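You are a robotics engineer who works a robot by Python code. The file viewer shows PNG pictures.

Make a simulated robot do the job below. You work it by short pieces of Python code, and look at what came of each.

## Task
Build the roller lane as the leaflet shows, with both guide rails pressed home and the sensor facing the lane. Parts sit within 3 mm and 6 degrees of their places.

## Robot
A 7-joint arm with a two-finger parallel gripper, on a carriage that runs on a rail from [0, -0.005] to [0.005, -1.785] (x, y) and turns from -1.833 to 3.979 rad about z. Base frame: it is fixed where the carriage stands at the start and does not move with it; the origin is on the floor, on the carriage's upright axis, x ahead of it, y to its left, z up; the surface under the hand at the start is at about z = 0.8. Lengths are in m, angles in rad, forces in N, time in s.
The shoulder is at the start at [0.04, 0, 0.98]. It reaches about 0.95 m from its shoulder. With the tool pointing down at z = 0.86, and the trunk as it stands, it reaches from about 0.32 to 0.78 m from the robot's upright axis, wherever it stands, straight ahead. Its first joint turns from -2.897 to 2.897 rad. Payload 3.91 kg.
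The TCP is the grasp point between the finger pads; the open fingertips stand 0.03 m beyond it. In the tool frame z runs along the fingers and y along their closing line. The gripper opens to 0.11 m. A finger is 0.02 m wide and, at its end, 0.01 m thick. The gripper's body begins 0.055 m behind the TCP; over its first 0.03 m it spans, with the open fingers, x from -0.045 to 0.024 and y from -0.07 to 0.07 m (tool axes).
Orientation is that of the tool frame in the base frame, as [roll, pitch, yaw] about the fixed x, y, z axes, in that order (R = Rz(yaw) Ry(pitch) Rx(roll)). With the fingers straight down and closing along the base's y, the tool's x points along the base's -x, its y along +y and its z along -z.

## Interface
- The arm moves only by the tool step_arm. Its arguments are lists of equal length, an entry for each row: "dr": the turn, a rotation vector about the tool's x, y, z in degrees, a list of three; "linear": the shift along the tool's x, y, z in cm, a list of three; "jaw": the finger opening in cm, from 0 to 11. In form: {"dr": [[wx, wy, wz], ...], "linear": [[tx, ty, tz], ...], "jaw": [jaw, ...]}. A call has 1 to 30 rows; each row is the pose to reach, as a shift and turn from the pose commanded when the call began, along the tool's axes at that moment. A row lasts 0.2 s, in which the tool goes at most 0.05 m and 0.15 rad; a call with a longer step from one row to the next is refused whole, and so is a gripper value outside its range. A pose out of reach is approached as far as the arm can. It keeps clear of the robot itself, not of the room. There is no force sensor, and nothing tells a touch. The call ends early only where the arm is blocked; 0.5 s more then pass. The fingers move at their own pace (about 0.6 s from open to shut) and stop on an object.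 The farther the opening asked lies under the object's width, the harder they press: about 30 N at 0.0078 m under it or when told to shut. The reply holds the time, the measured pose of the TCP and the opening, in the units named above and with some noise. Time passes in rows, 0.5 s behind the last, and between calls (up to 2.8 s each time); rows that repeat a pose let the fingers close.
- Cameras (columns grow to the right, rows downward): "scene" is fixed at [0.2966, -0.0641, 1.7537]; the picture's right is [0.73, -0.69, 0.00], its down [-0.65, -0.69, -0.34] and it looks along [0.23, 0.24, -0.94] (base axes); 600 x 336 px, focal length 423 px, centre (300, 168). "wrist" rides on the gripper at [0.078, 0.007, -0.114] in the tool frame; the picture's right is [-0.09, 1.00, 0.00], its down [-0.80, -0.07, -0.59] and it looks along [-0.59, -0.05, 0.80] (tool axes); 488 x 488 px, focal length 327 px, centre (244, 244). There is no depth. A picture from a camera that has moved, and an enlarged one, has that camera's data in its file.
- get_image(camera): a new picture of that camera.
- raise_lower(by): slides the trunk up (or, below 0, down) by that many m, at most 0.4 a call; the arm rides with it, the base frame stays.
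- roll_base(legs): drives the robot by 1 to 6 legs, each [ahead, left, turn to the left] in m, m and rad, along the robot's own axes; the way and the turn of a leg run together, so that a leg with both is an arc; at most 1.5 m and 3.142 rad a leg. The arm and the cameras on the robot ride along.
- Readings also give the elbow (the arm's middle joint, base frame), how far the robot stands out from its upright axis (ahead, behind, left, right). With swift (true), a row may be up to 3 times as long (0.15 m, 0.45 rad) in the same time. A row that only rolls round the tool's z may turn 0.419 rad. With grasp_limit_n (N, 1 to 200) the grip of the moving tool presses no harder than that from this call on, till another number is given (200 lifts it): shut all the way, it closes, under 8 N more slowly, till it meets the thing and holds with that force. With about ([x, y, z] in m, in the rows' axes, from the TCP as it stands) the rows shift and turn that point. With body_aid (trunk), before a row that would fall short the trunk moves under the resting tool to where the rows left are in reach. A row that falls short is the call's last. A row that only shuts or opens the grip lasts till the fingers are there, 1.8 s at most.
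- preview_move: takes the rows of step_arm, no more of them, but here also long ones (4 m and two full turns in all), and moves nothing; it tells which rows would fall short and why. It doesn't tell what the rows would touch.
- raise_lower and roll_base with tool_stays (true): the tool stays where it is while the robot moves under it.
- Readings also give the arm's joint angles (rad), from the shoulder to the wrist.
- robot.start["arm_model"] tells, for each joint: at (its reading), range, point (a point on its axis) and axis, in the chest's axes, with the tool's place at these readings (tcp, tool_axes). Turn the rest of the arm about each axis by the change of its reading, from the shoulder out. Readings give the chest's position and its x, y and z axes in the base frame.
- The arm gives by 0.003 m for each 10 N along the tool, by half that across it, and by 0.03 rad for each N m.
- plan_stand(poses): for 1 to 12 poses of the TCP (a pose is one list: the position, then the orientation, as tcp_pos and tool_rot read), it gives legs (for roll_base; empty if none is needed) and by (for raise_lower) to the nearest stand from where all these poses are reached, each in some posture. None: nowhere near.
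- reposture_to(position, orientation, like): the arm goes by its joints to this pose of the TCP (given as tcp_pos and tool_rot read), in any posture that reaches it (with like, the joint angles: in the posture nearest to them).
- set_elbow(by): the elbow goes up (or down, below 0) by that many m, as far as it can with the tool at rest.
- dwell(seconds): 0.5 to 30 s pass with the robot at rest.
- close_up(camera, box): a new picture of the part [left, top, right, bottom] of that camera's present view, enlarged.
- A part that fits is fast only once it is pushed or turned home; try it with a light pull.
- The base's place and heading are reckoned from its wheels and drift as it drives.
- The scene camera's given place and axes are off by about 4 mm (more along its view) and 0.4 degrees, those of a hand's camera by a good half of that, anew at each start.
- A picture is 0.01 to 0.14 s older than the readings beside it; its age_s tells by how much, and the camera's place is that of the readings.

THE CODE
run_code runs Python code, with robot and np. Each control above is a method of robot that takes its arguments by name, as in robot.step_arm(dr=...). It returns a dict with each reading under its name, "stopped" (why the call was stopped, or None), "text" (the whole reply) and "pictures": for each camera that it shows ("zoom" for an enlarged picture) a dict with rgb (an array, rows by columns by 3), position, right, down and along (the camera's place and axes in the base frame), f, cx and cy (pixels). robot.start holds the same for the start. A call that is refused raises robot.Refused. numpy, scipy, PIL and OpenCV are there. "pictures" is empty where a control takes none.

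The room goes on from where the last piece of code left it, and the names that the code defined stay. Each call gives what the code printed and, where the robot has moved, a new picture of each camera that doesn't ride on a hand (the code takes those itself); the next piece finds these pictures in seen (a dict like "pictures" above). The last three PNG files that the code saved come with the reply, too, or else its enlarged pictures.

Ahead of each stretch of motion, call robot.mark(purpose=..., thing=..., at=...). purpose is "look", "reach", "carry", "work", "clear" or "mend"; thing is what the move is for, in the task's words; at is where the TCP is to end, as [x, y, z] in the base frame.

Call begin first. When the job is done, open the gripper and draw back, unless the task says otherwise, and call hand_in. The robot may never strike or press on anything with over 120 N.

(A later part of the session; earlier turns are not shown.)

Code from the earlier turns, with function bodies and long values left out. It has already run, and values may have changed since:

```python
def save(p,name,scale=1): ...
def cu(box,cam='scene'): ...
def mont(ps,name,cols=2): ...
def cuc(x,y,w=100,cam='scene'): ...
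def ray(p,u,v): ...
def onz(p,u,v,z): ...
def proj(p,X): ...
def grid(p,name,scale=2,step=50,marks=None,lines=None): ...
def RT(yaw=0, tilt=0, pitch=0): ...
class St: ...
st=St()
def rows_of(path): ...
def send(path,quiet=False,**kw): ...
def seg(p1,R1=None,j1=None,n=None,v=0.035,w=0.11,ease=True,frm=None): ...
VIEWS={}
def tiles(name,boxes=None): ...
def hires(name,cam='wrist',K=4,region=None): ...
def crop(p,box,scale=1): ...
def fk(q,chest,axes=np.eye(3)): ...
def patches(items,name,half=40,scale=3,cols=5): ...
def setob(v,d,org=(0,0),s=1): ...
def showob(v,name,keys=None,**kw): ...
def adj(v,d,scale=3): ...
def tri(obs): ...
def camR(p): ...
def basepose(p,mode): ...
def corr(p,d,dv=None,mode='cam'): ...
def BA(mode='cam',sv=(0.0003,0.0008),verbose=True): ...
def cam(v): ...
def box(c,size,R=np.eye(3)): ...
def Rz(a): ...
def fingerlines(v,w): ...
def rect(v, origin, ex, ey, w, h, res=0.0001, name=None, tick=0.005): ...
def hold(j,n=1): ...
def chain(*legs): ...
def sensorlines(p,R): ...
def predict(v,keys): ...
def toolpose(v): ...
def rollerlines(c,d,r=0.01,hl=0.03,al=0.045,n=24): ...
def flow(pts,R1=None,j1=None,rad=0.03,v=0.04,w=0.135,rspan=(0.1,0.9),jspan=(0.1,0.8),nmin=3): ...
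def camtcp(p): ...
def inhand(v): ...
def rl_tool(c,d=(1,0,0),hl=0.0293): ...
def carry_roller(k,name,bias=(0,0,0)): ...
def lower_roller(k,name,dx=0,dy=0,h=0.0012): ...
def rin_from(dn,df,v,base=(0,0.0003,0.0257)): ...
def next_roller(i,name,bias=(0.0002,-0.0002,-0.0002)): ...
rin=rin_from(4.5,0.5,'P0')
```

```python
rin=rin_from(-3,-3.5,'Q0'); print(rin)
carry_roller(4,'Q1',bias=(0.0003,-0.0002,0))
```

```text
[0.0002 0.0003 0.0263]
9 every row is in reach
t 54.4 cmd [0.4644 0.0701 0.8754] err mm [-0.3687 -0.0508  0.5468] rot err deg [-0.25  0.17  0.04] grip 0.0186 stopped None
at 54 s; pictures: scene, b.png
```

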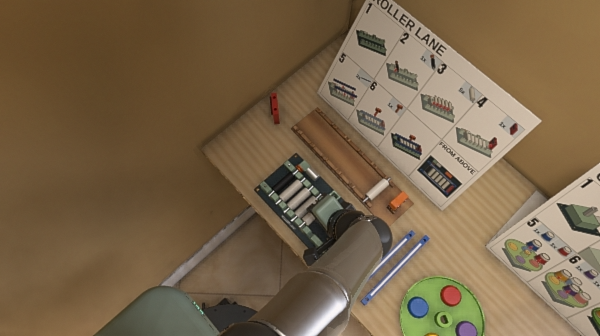

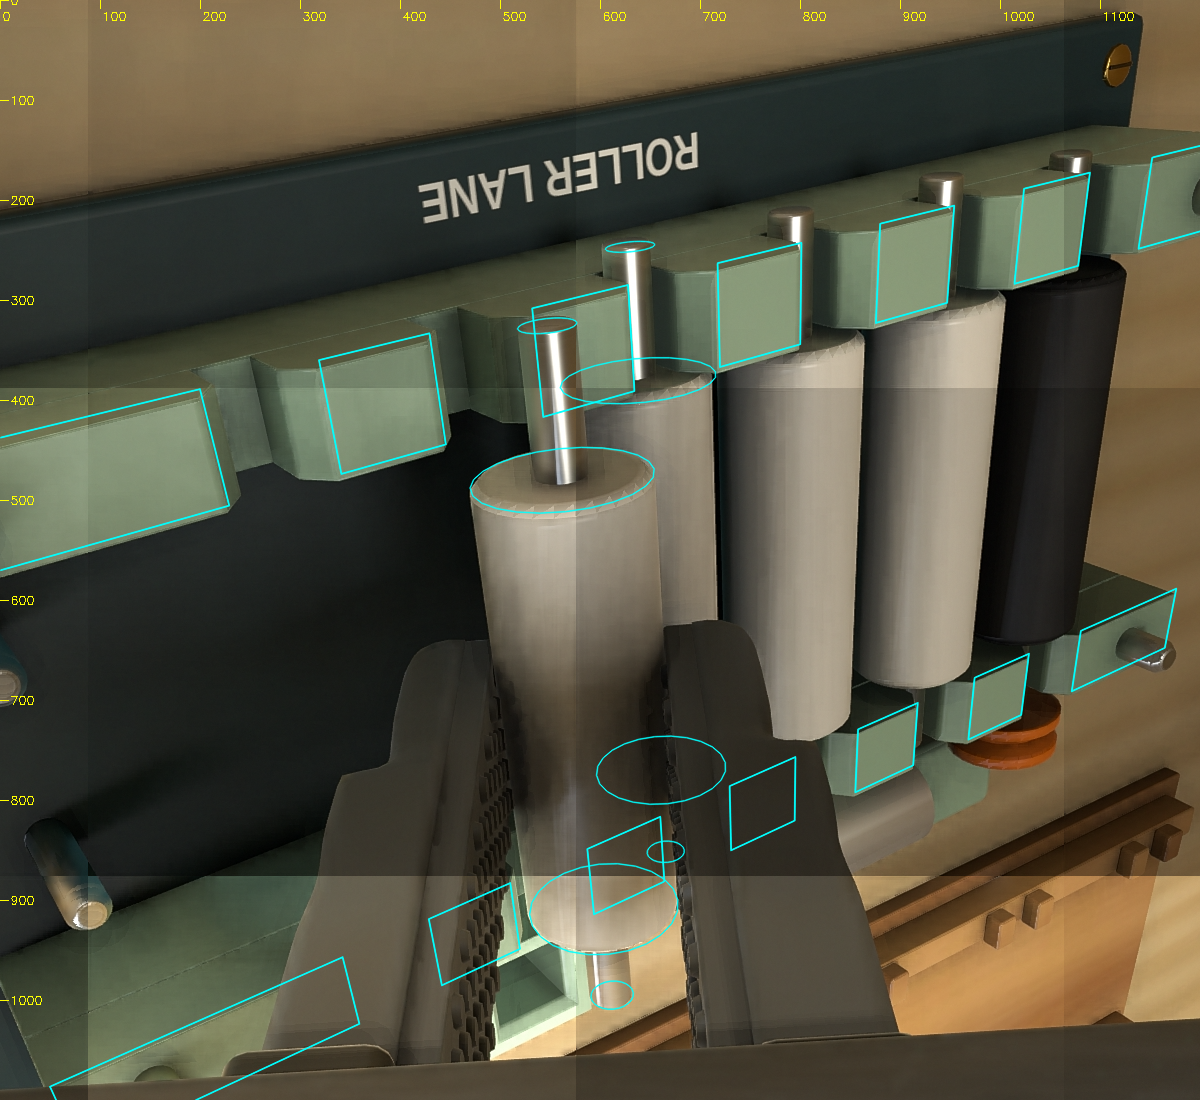

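```python
lower_roller(4,'Q2',dx=0.0,h=0.001)
```

```text
t 55.7 cmd [0.4644 0.0701 0.8531] err mm [-1.5687  0.0492 -1.3532] rot err deg [-0.25  0.17  0.04] grip 0.0186 stopped None
at 56 s; pictures: scene, b.png
```

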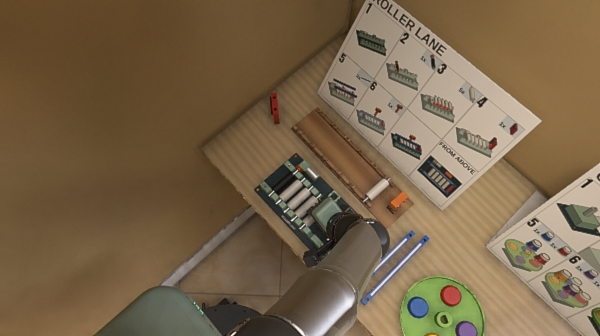

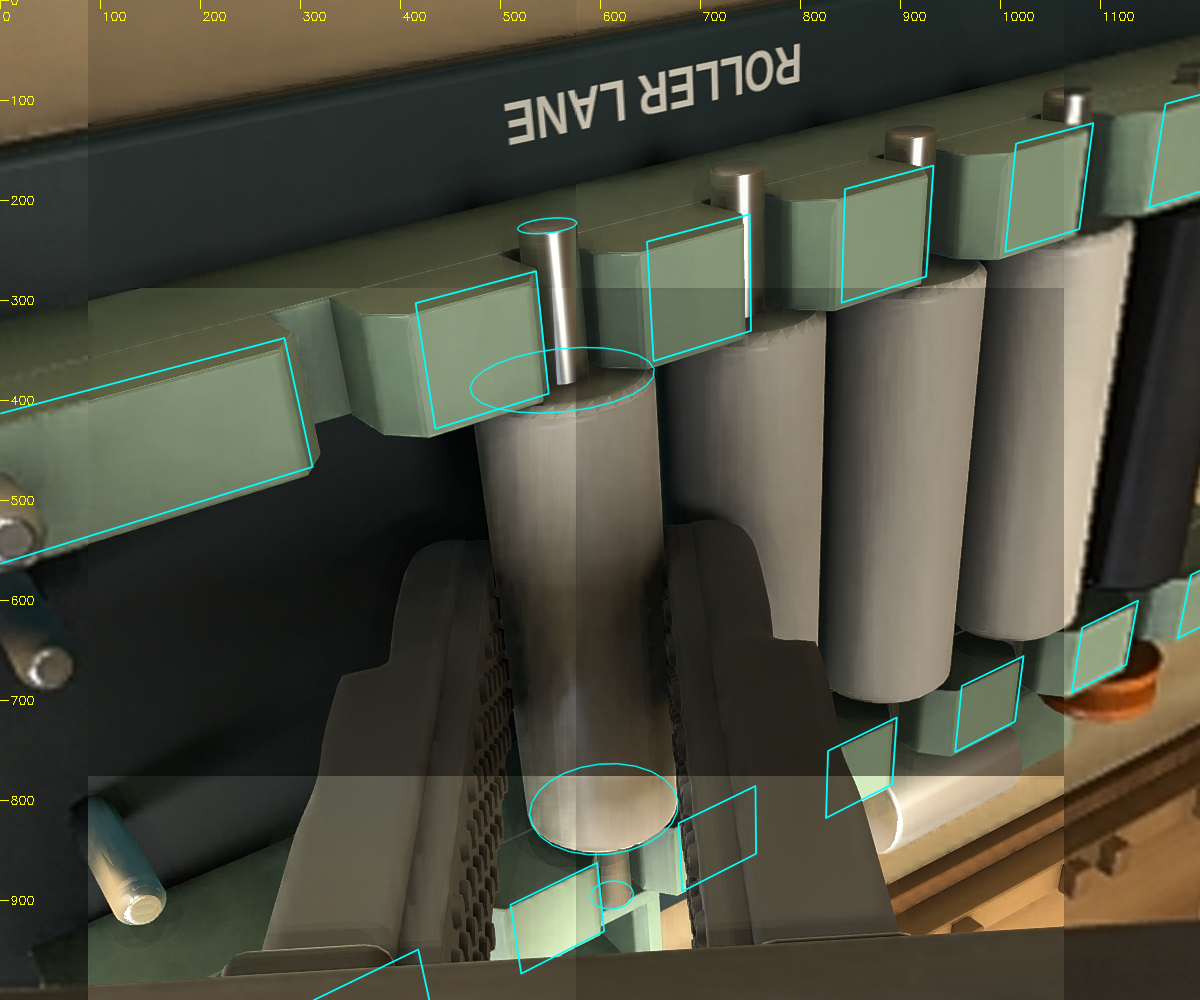

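```python
c=inhand('C')
for uv in [(835,459),(858,466),(890,533),(925,538),(950,585),(990,660),(1028,724),(1040,727)]:
    for x0 in (0.010,):
        o,d=ray(c,uv[0]/0.65,uv[1]/0.65); P_=o+d*(x0-o[0])/d[0]; print(uv,'thick',round((P_[1]-0.0305)*1000,1),'from tip',round((0.03-P_[2])*1000,1))
```

```text
(835, 459) thick 5.9 from tip 0.6
(858, 466) thick 9.2 from tip 4.2
(890, 533) thick 9.2 from tip 28.2
(925, 538) thick 13.9 from tip 30.4
(950, 585) thick 13.8 from tip 43.6
(990, 660) thick 13.8 from tip 60.5
(1028, 724) thick 14.1 from tip 72.2
(1040, 727) thick 15.2 from tip 72.8
at 56 s; pictures: none, as the robot has not moved
```

```python
next_roller(6,'R0')
```

```text
10 every row is in reach
t 58.8 cmd [0.6141 0.0323 0.8429] err mm [-0.8375  0.0981 -1.0416] rot err deg [-0.15 -0.05 -0.01] grip 0.0297 stopped None
t 59.3 cmd [0.6141 0.0323 0.8429] err mm [-1.1375  0.3981  0.2584] rot err deg [-0.09 -0.11  0.05] grip 0.0188 stopped None
at 59 s; pictures: scene, a.png
```

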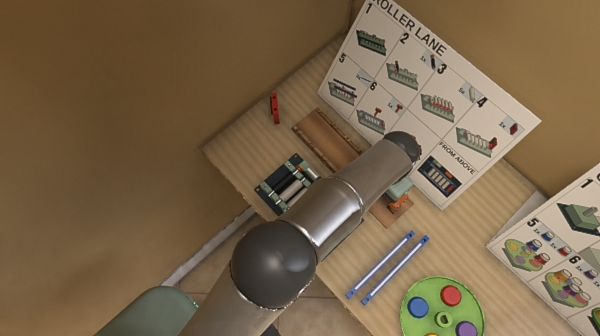

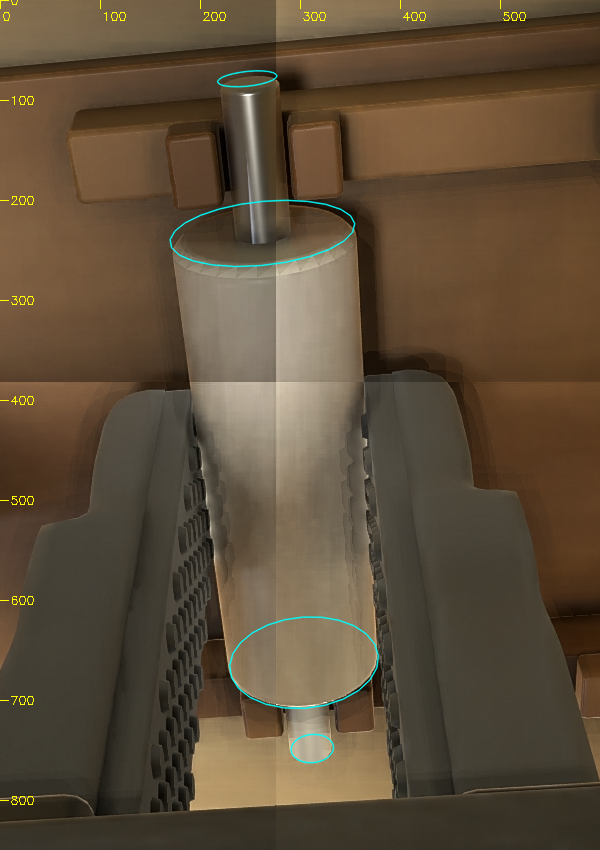

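```python
rin=rin_from(5,-0.5,'R0'); print(rin)
carry_roller(5,'R1',bias=(0.0006,-0.0002,0))
```

```text
[-0.0007  0.0003  0.0266]
9 every row is in reach
t 61.5 cmd [0.4638 0.0439 0.8756] err mm [-0.4283  0.1175  0.3888] rot err deg [ 0.09  0.06 -0.14] grip 0.0188 stopped None
at 62 s; pictures: scene, b.png
```

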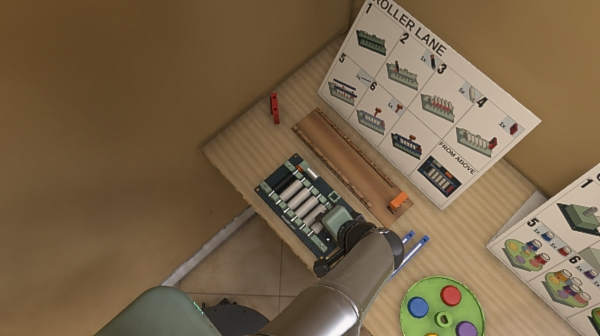

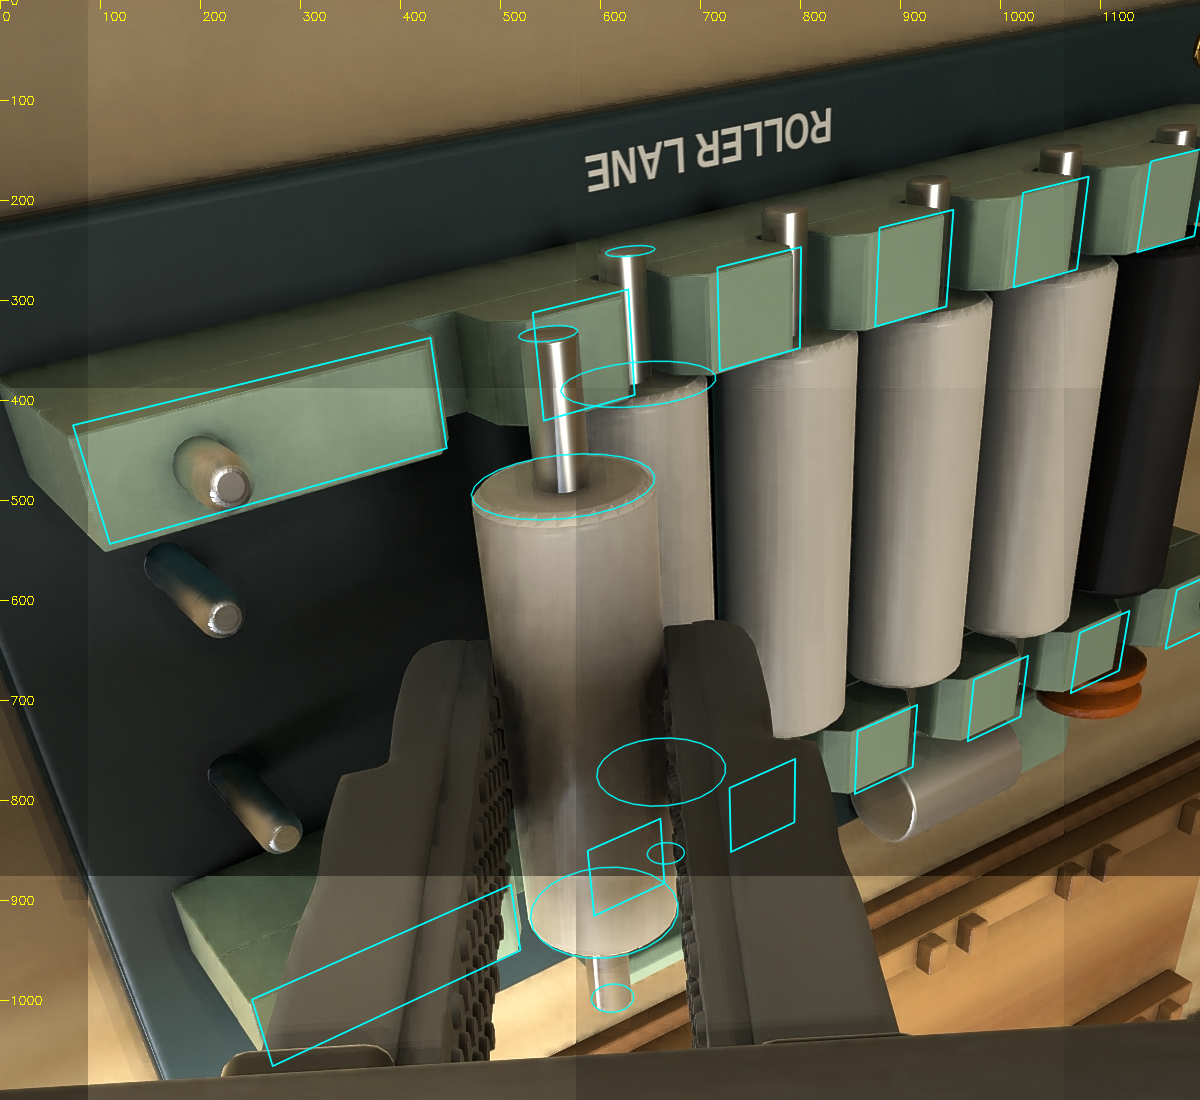

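```python
lower_roller(5,'R2',dx=-0.0001,dy=-0.0003,h=0.001)
ims=[rect(v,[0.54,0.385,0.852],[1,0,0],[0,-1,0],0.08,0.08,0.00016) for v in ('K','S4')]
mont(ims,'a.png',2)
grid(crop(VIEWS['K'],[1350,50,1952,650]),'c.png',2,50)
```

```text
t 62.7 cmd [0.4637 0.0436 0.8533] err mm [-0.8283  1.4175 -1.3112] rot err deg [0.21 0.06 0.1 ] grip 0.0188 stopped None
at 63 s; pictures: scene, b.png, a.png, c.png
```

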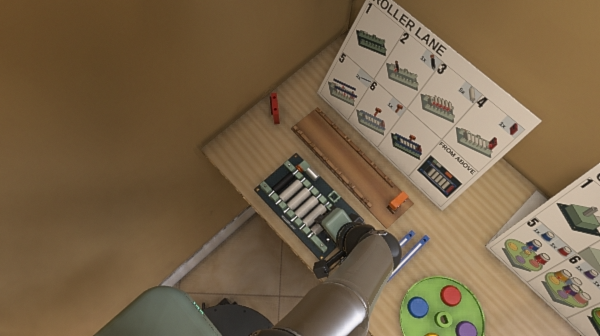

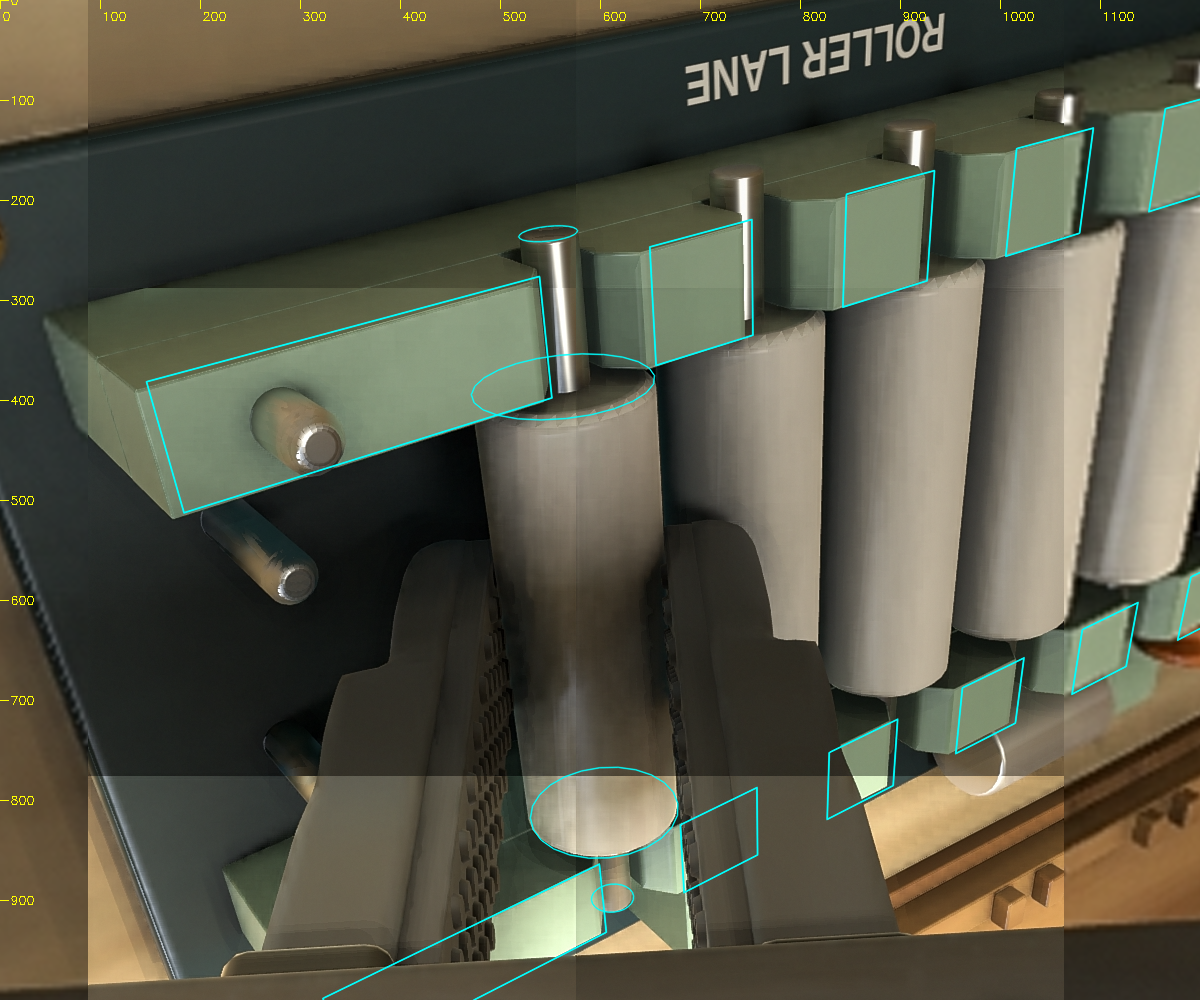

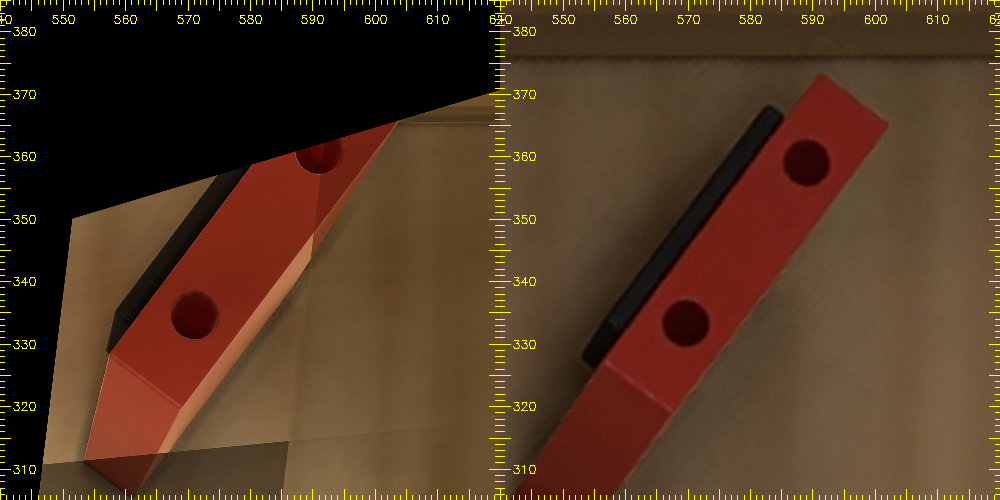

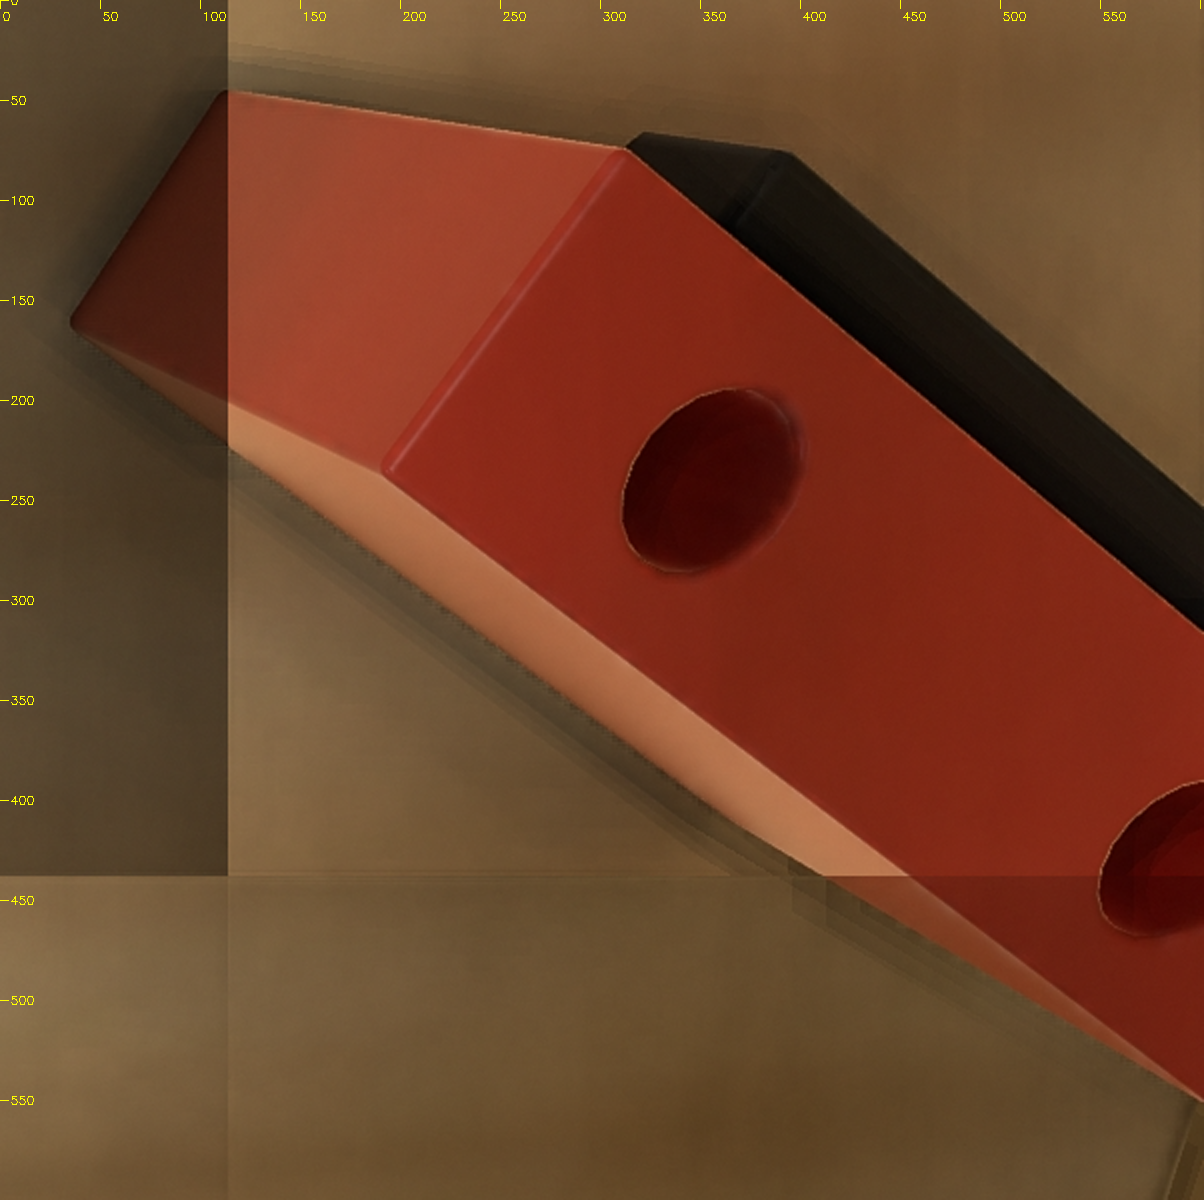

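```python
Zw=cu([140,140,340,320]); Zw=dict(Zw,cam='scene'); grid(Zw,'a.png')
Zx=cu([260,0,400,110]); Zx=dict(Zx,cam='scene'); grid(Zx,'b.png')
save(crop(VIEWS['M'],[1000,0,1952,1220]),'c.png')
```

```text
at 63 s; pictures: a.png, b.png, c.png
```

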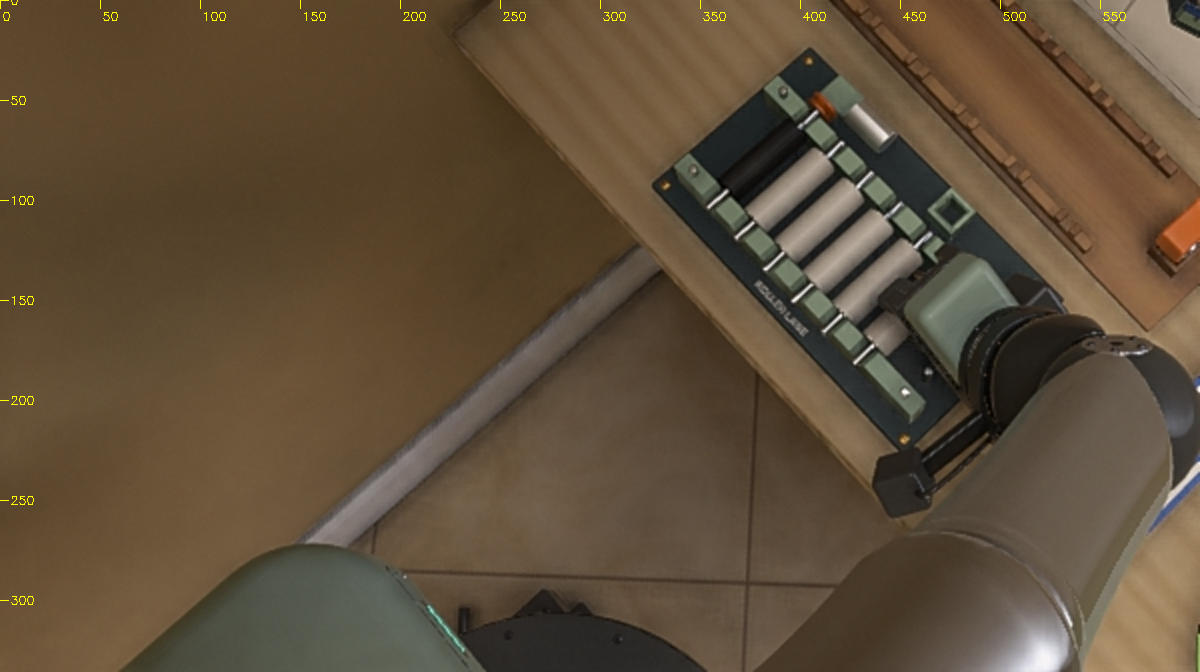

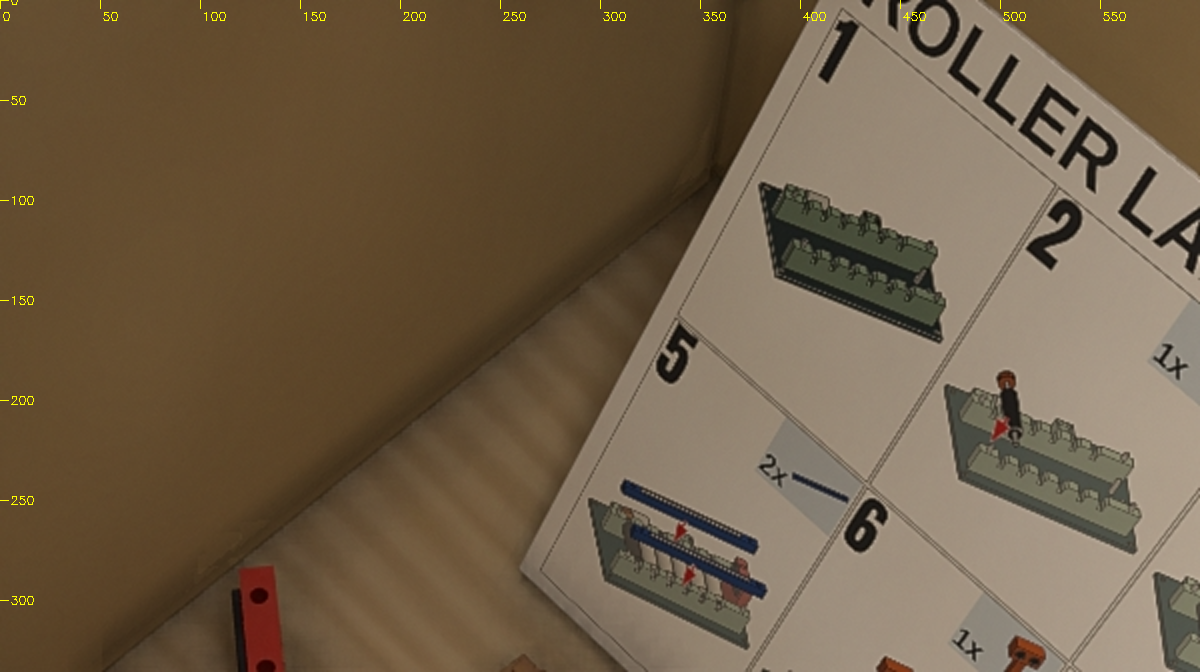

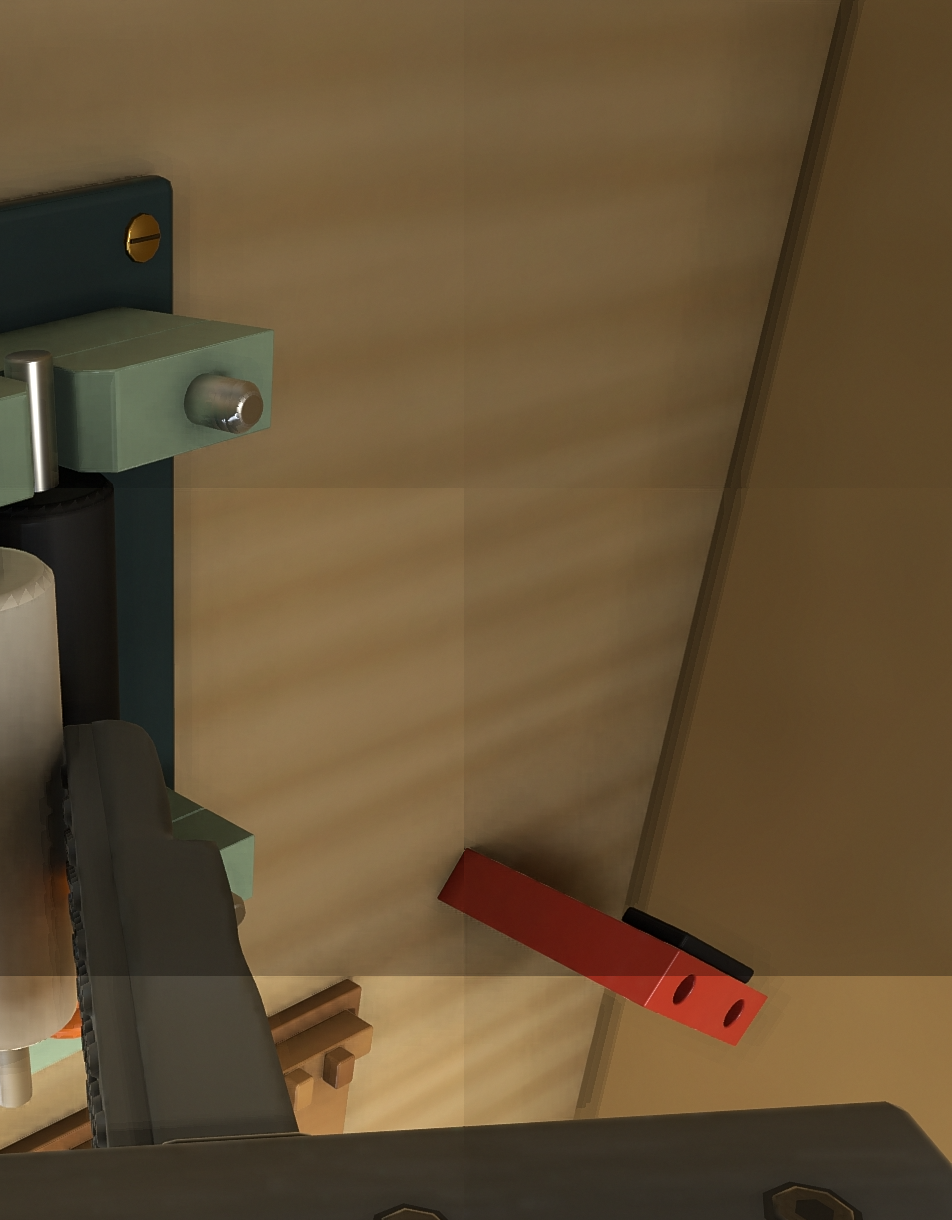

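```python
cw=cam(Zw)
for uv in [(176,272),(331,137)]: print('skirting foot',onz(cw,*uv,0.0))
for uv in [(150,270),(319,124)]: print('skirting top back',[onz(cw,*uv,z)[:2] for z in (0.06,0.08,0.1)])
print('table corner',onz(cw,227,18,0.8))
cx_=cam(Zx)
for uv in [(52,335),(350,95)]: print('table edge',onz(cx_,*uv,0.8))
for uv in [(357,85),(367,2)]: print('room corner',[onz(cx_,*uv,z) for z in (0.8,0.85,0.9,1.0)])
cm=cam('M')
for uv in [(1840,0),(1580,1105)]: print('table edge M',onz(cm,*uv,0.8005))
for uv in [(1858,0),(1592,1105)]: print('shadow line M',onz(cm,*uv,0.8005))
# stop
hK=np.array([1350+356.5,50+240.5]); hM=np.array([1684,989]); hS=np.array([301,176])
print('hole',tri([(cam('K'),hK),(cam('M'),hM),(cam('S4'),hS)]))
print('top corner pad side',tri([(cam('K'),np.array([1350+313,50+74])),(cam('M'),np.array([1678,950]))]))
print('bottom corner pad side',tri([(cam('K'),np.array([1350+112,50+44])),(cam('M'),np.array([1466,848]))]))
print('top corner back',tri([(cam('K'),np.array([1350+192,50+235])),(cam('M'),np.array([1646,1006]))]))
print('bottom corner back',tri([(cam('K'),np.array([1350+34,50+162])),(cam('M'),np.array([1438,898]))]))
print('pad top',tri([(cam('K'),np.array([1350+394,50+75])),(cam('M'),np.array([1687,934]))]))
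print('pad bottom',tri([(cam('K'),np.array([1350+321,50+65])),(cam('M'),np.array([1628,906]))]))
```

```text
skirting foot [-0.0002  0.3924  0.    ]
skirting foot [0.4393 0.3893 0.    ]
skirting top back [array([-0.0274,  0.4172]), array([-0.0236,  0.4115]), array([-0.0198,  0.4059])]
skirting top back [array([0.4343, 0.4143]), array([0.4326, 0.4087]), array([0.431 , 0.4031])]
table corner [0.3791 0.3983 0.8   ]
table edge [0.5359 0.4011 0.8   ]
table edge [0.8845 0.401  0.8   ]
room corner [array([0.8967, 0.4043, 0.8   ]), array([0.8653, 0.38  , 0.85  ]), array([0.8339, 0.3557, 0.9   ]), array([0.7712, 0.3071, 1.    ])]
room corner [array([0.9683, 0.4627, 0.8   ]), array([0.9332, 0.4354, 0.85  ]), array([0.8981, 0.408 , 0.9   ]), array([0.8279, 0.3533, 1.    ])]
table edge M [0.3975 0.3987 0.8005]
table edge M [0.6811 0.402  0.8005]
shadow line M [0.398  0.4049 0.8005]
shadow line M [0.685  0.409  0.8005]
hole (array([0.5693, 0.3322, 0.856 ]), [array([ -3.2959, -11.0396]), array([-0.4952, -0.1422]), array([ 0.9716, -2.4066])])
top corner pad side (array([0.5571, 0.327 , 0.8552]), [array([ 0.9088, -0.9928]), array([-0.3044,  0.3092])])
bottom corner pad side (array([0.5569, 0.3266, 0.7998]), [array([ 0.9303, -1.1865]), array([-0.3844,  0.4774])])
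top corner back (array([0.5677, 0.3185, 0.856 ]), [array([ 3.6748, -4.1933]), array([-1.2495,  1.5332])])
bottom corner back (array([0.5678, 0.3183, 0.8001]), [array([ 2.0647, -2.6914]), array([-0.8555,  1.2035])])
pad top (array([0.5583, 0.3352, 0.852 ]), [array([ 0.9691, -0.9987]), array([-0.3183,  0.3091])])
pad bottom (array([0.5582, 0.335 , 0.8378]), [array([ 1.3834, -1.5087]), array([-0.4863,  0.505 ])])
at 63 s; pictures: none, as the robot has not moved
```

```python
def bodypts(p,R):
    c=[[x,y,z] for x in (-0.045,0.024) for y in (-0.07,0.07) for z in (-0.055,-0.085)]
    c+=[[0.078+a,0.007+b,-0.114+d] for a in (-0.025,0.025) for b in (-0.025,0.025) for d in (-0.03,0.01)]
    c+=[[x,y,-0.15] for x in (-0.06,0.06) for y in (-0.06,0.06)]
    return p+np.array(c)@R.T
SY=53.2; SC=np.array([0.5789,0.3450,0.8]); su=Rz(SY)[:,0]; sv=Rz(SY)[:,1]
Rs=RT(SY,0,-25)
Gs=SC-0.008*su+0.00175*sv+[0,0,0.045]
gs=Gs-0.022*Rs[:,2]; hs=gs-0.04*Rs[:,2]
print('grasp',gs,'max y',bodypts(gs,Rs)[:,1].max(),'min z',bodypts(gs,Rs)[:,2].min())
robot.mark(purpose='clear',thing='white roller',at=(st.p-0.05*st.R[:,2]).tolist())
send(hold(2.6),quiet=True)
path=flow([st.p-0.06*st.R[:,2],hs-0.035*Rs[:,2],hs],Rs,3.2,rad=[0.03,0.03],rspan=(0.12,0.8),jspan=(0.2,0.6))
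print(len(path),max(bodypts(p,R)[:,1].max() for p,R,j in path),min(bodypts(p,R)[:,2].min() for p,R,j in path))
pv=robot.preview_move(**rows_of(path+[(gs,Rs,3.2)]))['text']; print(pv)
if 'every row is in reach' in pv:
    robot.mark(purpose='reach',thing='red end stop',at=gs.tolist())
    send(path)
    hires('T0')
    def stoplines(c,R):
        L=box(c+R@np.array([0,0,0.028]),[0.057,0.014,0.056],R)+box(c+R@np.array([0,0.00875,0.045]),[0.044,0.0035,0.014],R)
        for s in (-1,1):
            ring=[c+R@np.array([s*0.016+0.00375*np.cos(q),0.00375*np.sin(q),0.056]) for q in np.linspace(0,2*np.pi,17)]; L+=list(zip(ring[:-1],ring[1:]))
        return L
    grid(crop(cam('T0'),[400,100,1600,1200]),'a.png',1,100,lines=stoplines(SC,Rz(SY)))
    print(st.out['joint angles'],st.out['elbow'],st.out['stands out'])
```

```text
grasp [0.5671 0.3322 0.8649] max y 0.38817391577400173 min z 0.9046428613200453
14 0.3746377677695377 0.8706919920668578
every row is in reach
t 66.5 cmd [0.557  0.3187 0.9012] err mm [-0.0107  0.6386 -0.6911] rot err deg [ 0.14 -0.07  0.13] grip 0.0321 stopped None
[-0.246, 0.557, 0.328, 1.731, 0.021, 0.476, -0.454] [0.2596, 0.0693, 1.2859] [0.6, 0.209, 0.352, 1.995]
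at 67 s; pictures: scene, a.png
```

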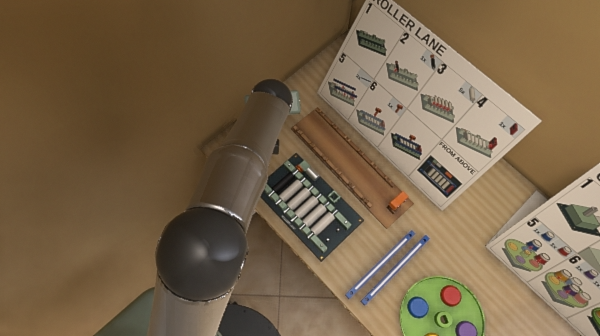

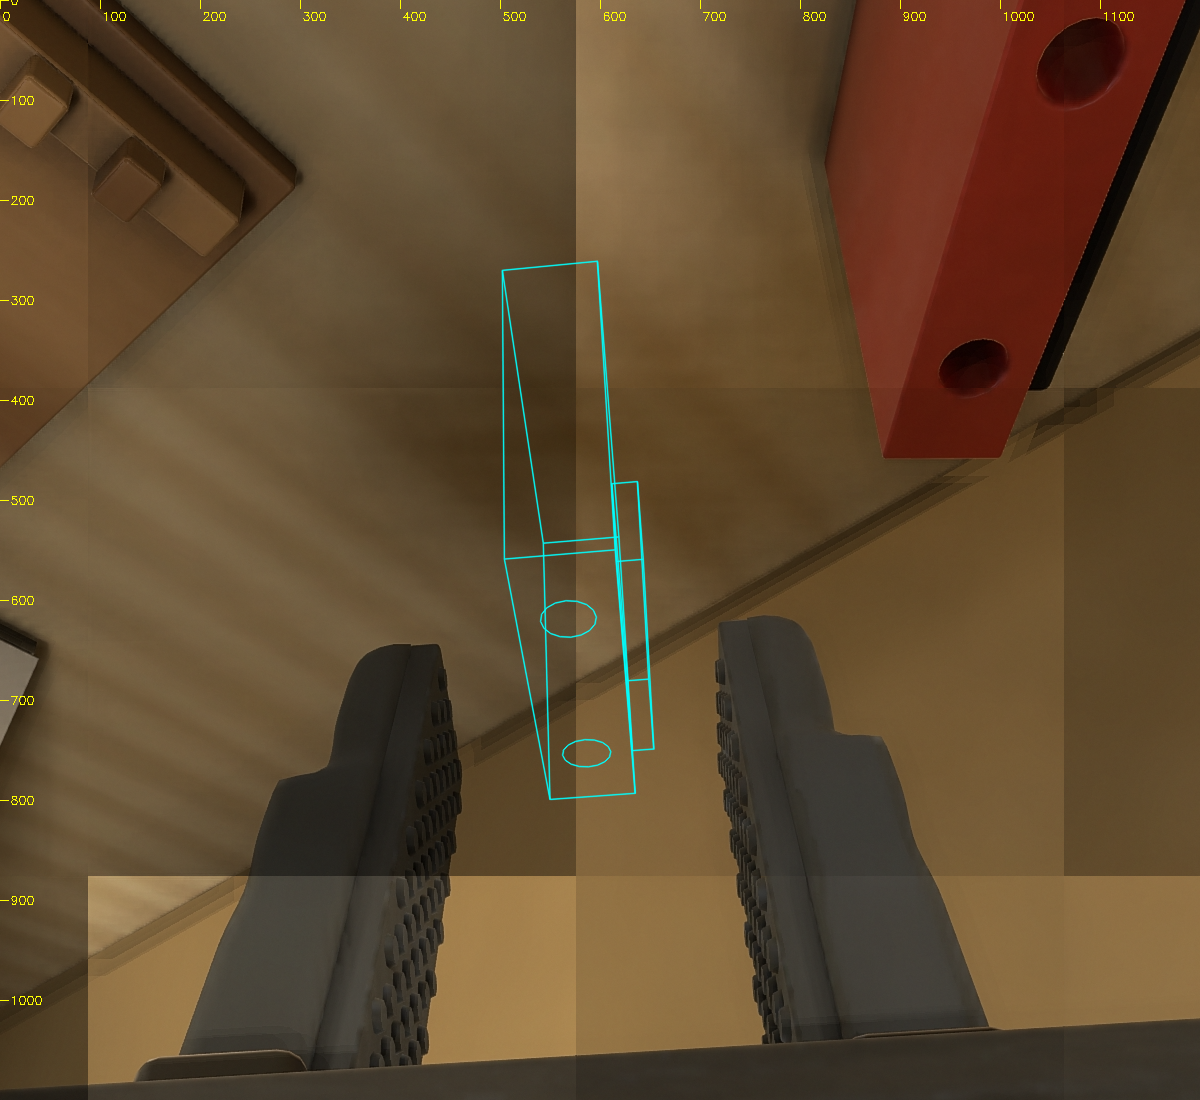

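```python
c=cam('T0')
print('tray corner',onz(c,400+297,100+178,0.8055))
print('edge',onz(c,400+460,100+745,0.8),onz(c,400+1200,100+332,0.8))
h1=onz(c,400+1082,100+62,0.856); h2=onz(c,400+974,100+367,0.856); print(h1,h2,np.linalg.norm(h2-h1),np.degrees(np.arctan2(*(h2-h1)[[1,0]])))
save(crop(VIEWS['T0'],[0,0,1952,1220],0.65),'a.png')
save(cu([215,60,345,160]),'b.png',2)
for p,R,j in path: print(p,(p+0.03*R[:,2]))
```

```text
tray corner [0.5749 0.2868 0.8055]
edge [0.6595 0.3982 0.8   ] [0.4949 0.4003 0.8   ]
[0.4881 0.3082 0.856 ] [0.51   0.3316 0.856 ] 0.03198042459443619 46.90633727349693
[0.4637 0.0375 0.8627] [0.4637 0.0538 0.8375]
[0.4638 0.0253 0.8817] [0.4638 0.0416 0.8566]
[0.4715 0.0381 0.9063] [0.4718 0.0538 0.8808]
[0.4807 0.0703 0.9095] [0.4816 0.0852 0.8834]
[0.4885 0.0978 0.9122] [0.4902 0.1117 0.8857]
[0.4958 0.1233 0.9148] [0.4983 0.1364 0.8879]
[0.5029 0.1482 0.9172] [0.5064 0.1605 0.8901]
[0.5102 0.1736 0.9197] [0.5146 0.1852 0.8924]
[0.5179 0.2007 0.9224] [0.5235 0.2116 0.895 ]
[0.5268 0.232  0.9255] [0.5336 0.2424 0.8982]
[0.5371 0.268  0.9291] [0.5447 0.2781 0.9019]
[0.5478 0.3021 0.9264] [0.5554 0.3123 0.8992]
[0.5543 0.315  0.9109] [0.5619 0.3252 0.8837]
[0.557  0.3187 0.9012] [0.5646 0.3288 0.874 ]
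at 67 s; pictures: a.png, b.png
```

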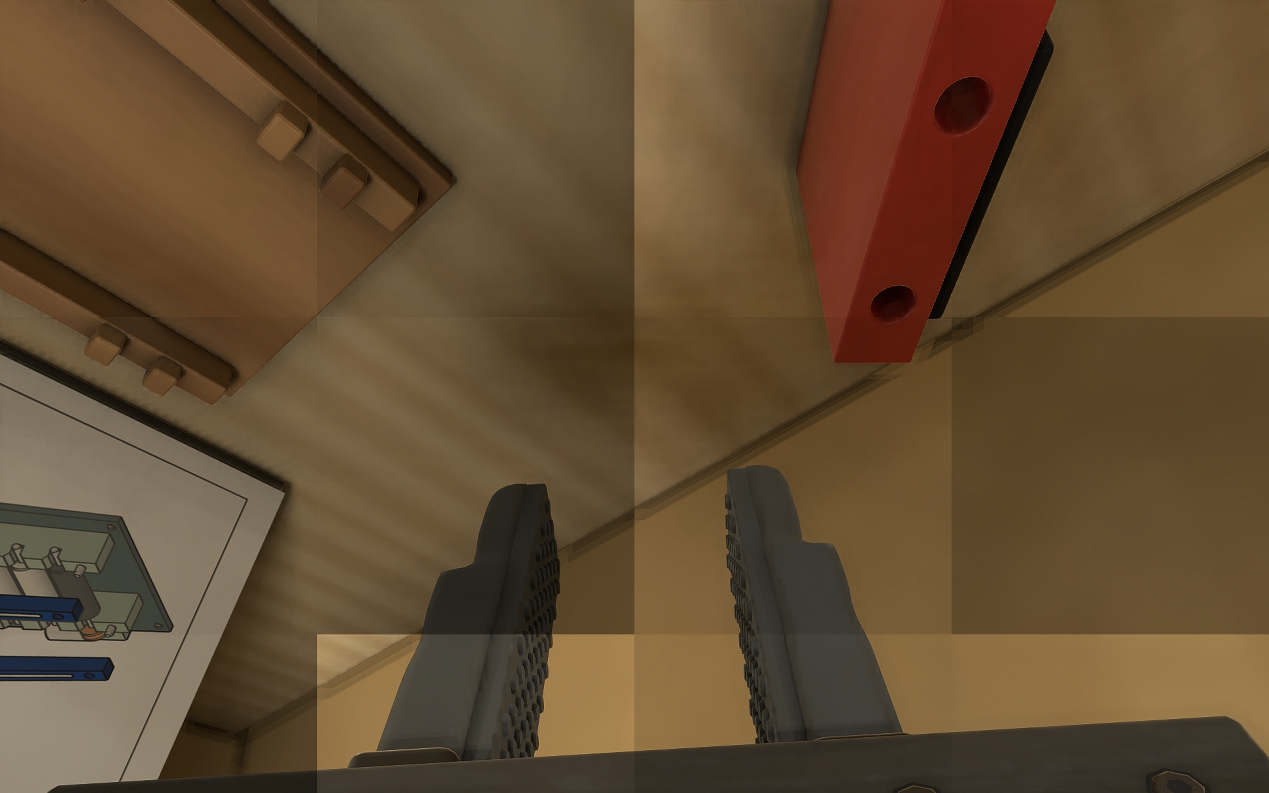

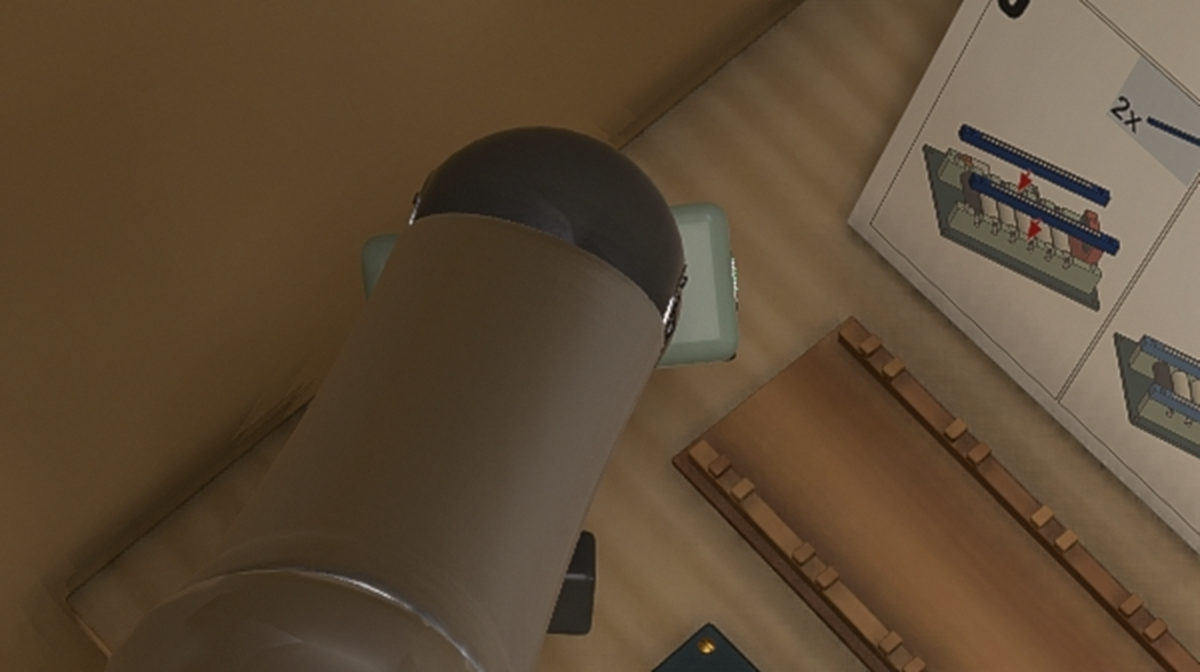

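```python
hires('T1',region=[244,0,488,183])
d=np.abs(VIEWS['T1']['rgb'][100:600,1200:1650].astype(int)-VIEWS['T0']['rgb'][100:600,1200:1650].astype(int)); print('change',d.mean())
SY=46.9; SC=np.r_[((h1+h2)/2)[:2],0.8]; su=Rz(SY)[:,0]; sv=Rz(SY)[:,1]
grid(crop(cam('T1'),[1100,0,1800,700]),'b.png',1,100,lines=stoplines(SC,Rz(SY)))
Rs=RT(SY,0,-15)
Gs=SC-0.003*su+0.00175*sv+[0,0,0.045]
gs=Gs-0.022*Rs[:,2]; hs=gs-0.04*Rs[:,2]
print('grasp',gs,'max y',bodypts(gs,Rs)[:,1].max(),'min z',bodypts(gs,Rs)[:,2].min())
path=flow([(st.p+hs)/2+[0,0,0.008],hs],Rs,3.4,rad=0.03,rspan=(0.1,0.9))
print(len(path),max(bodypts(p,R)[:,1].max() for p,R,j in path),min((p+0.03*R[:,2])[2] for p,R,j in path))
pv=robot.preview_move(**rows_of(path+[(gs,Rs,3.4)]))['text']; print(pv)
if 'every row is in reach' in pv and d.mean()<6:
    robot.mark(purpose='reach',thing='red end stop',at=gs.tolist())
    send(path)
    hires('T2')
    grid(crop(cam('T2'),[400,100,1600,1200]),'a.png',1,100,lines=stoplines(SC,Rz(SY)))
    print(st.out['joint angles'],st.out['elbow'],st.out['stands out'])
```

```text
change 3.265934814814815
grasp [0.4918 0.3148 0.8663] max y 0.38394658392154796 min z 0.9131646315417978
5 0.37756741163510077 0.8759096264412503
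every row is in reach
t 68.1 cmd [0.4847 0.3072 0.9049] err mm [-0.1477 -0.5144  0.5126] rot err deg [ 0.1   0.18 -0.  ] grip 0.0339 stopped None
[-0.415, 0.436, 0.206, 1.857, -0.044, 0.602, -0.194] [0.2157, 0.0863, 1.3074] [0.531, 0.209, 0.352, 1.995]
at 68 s; pictures: scene, b.png, a.png
```

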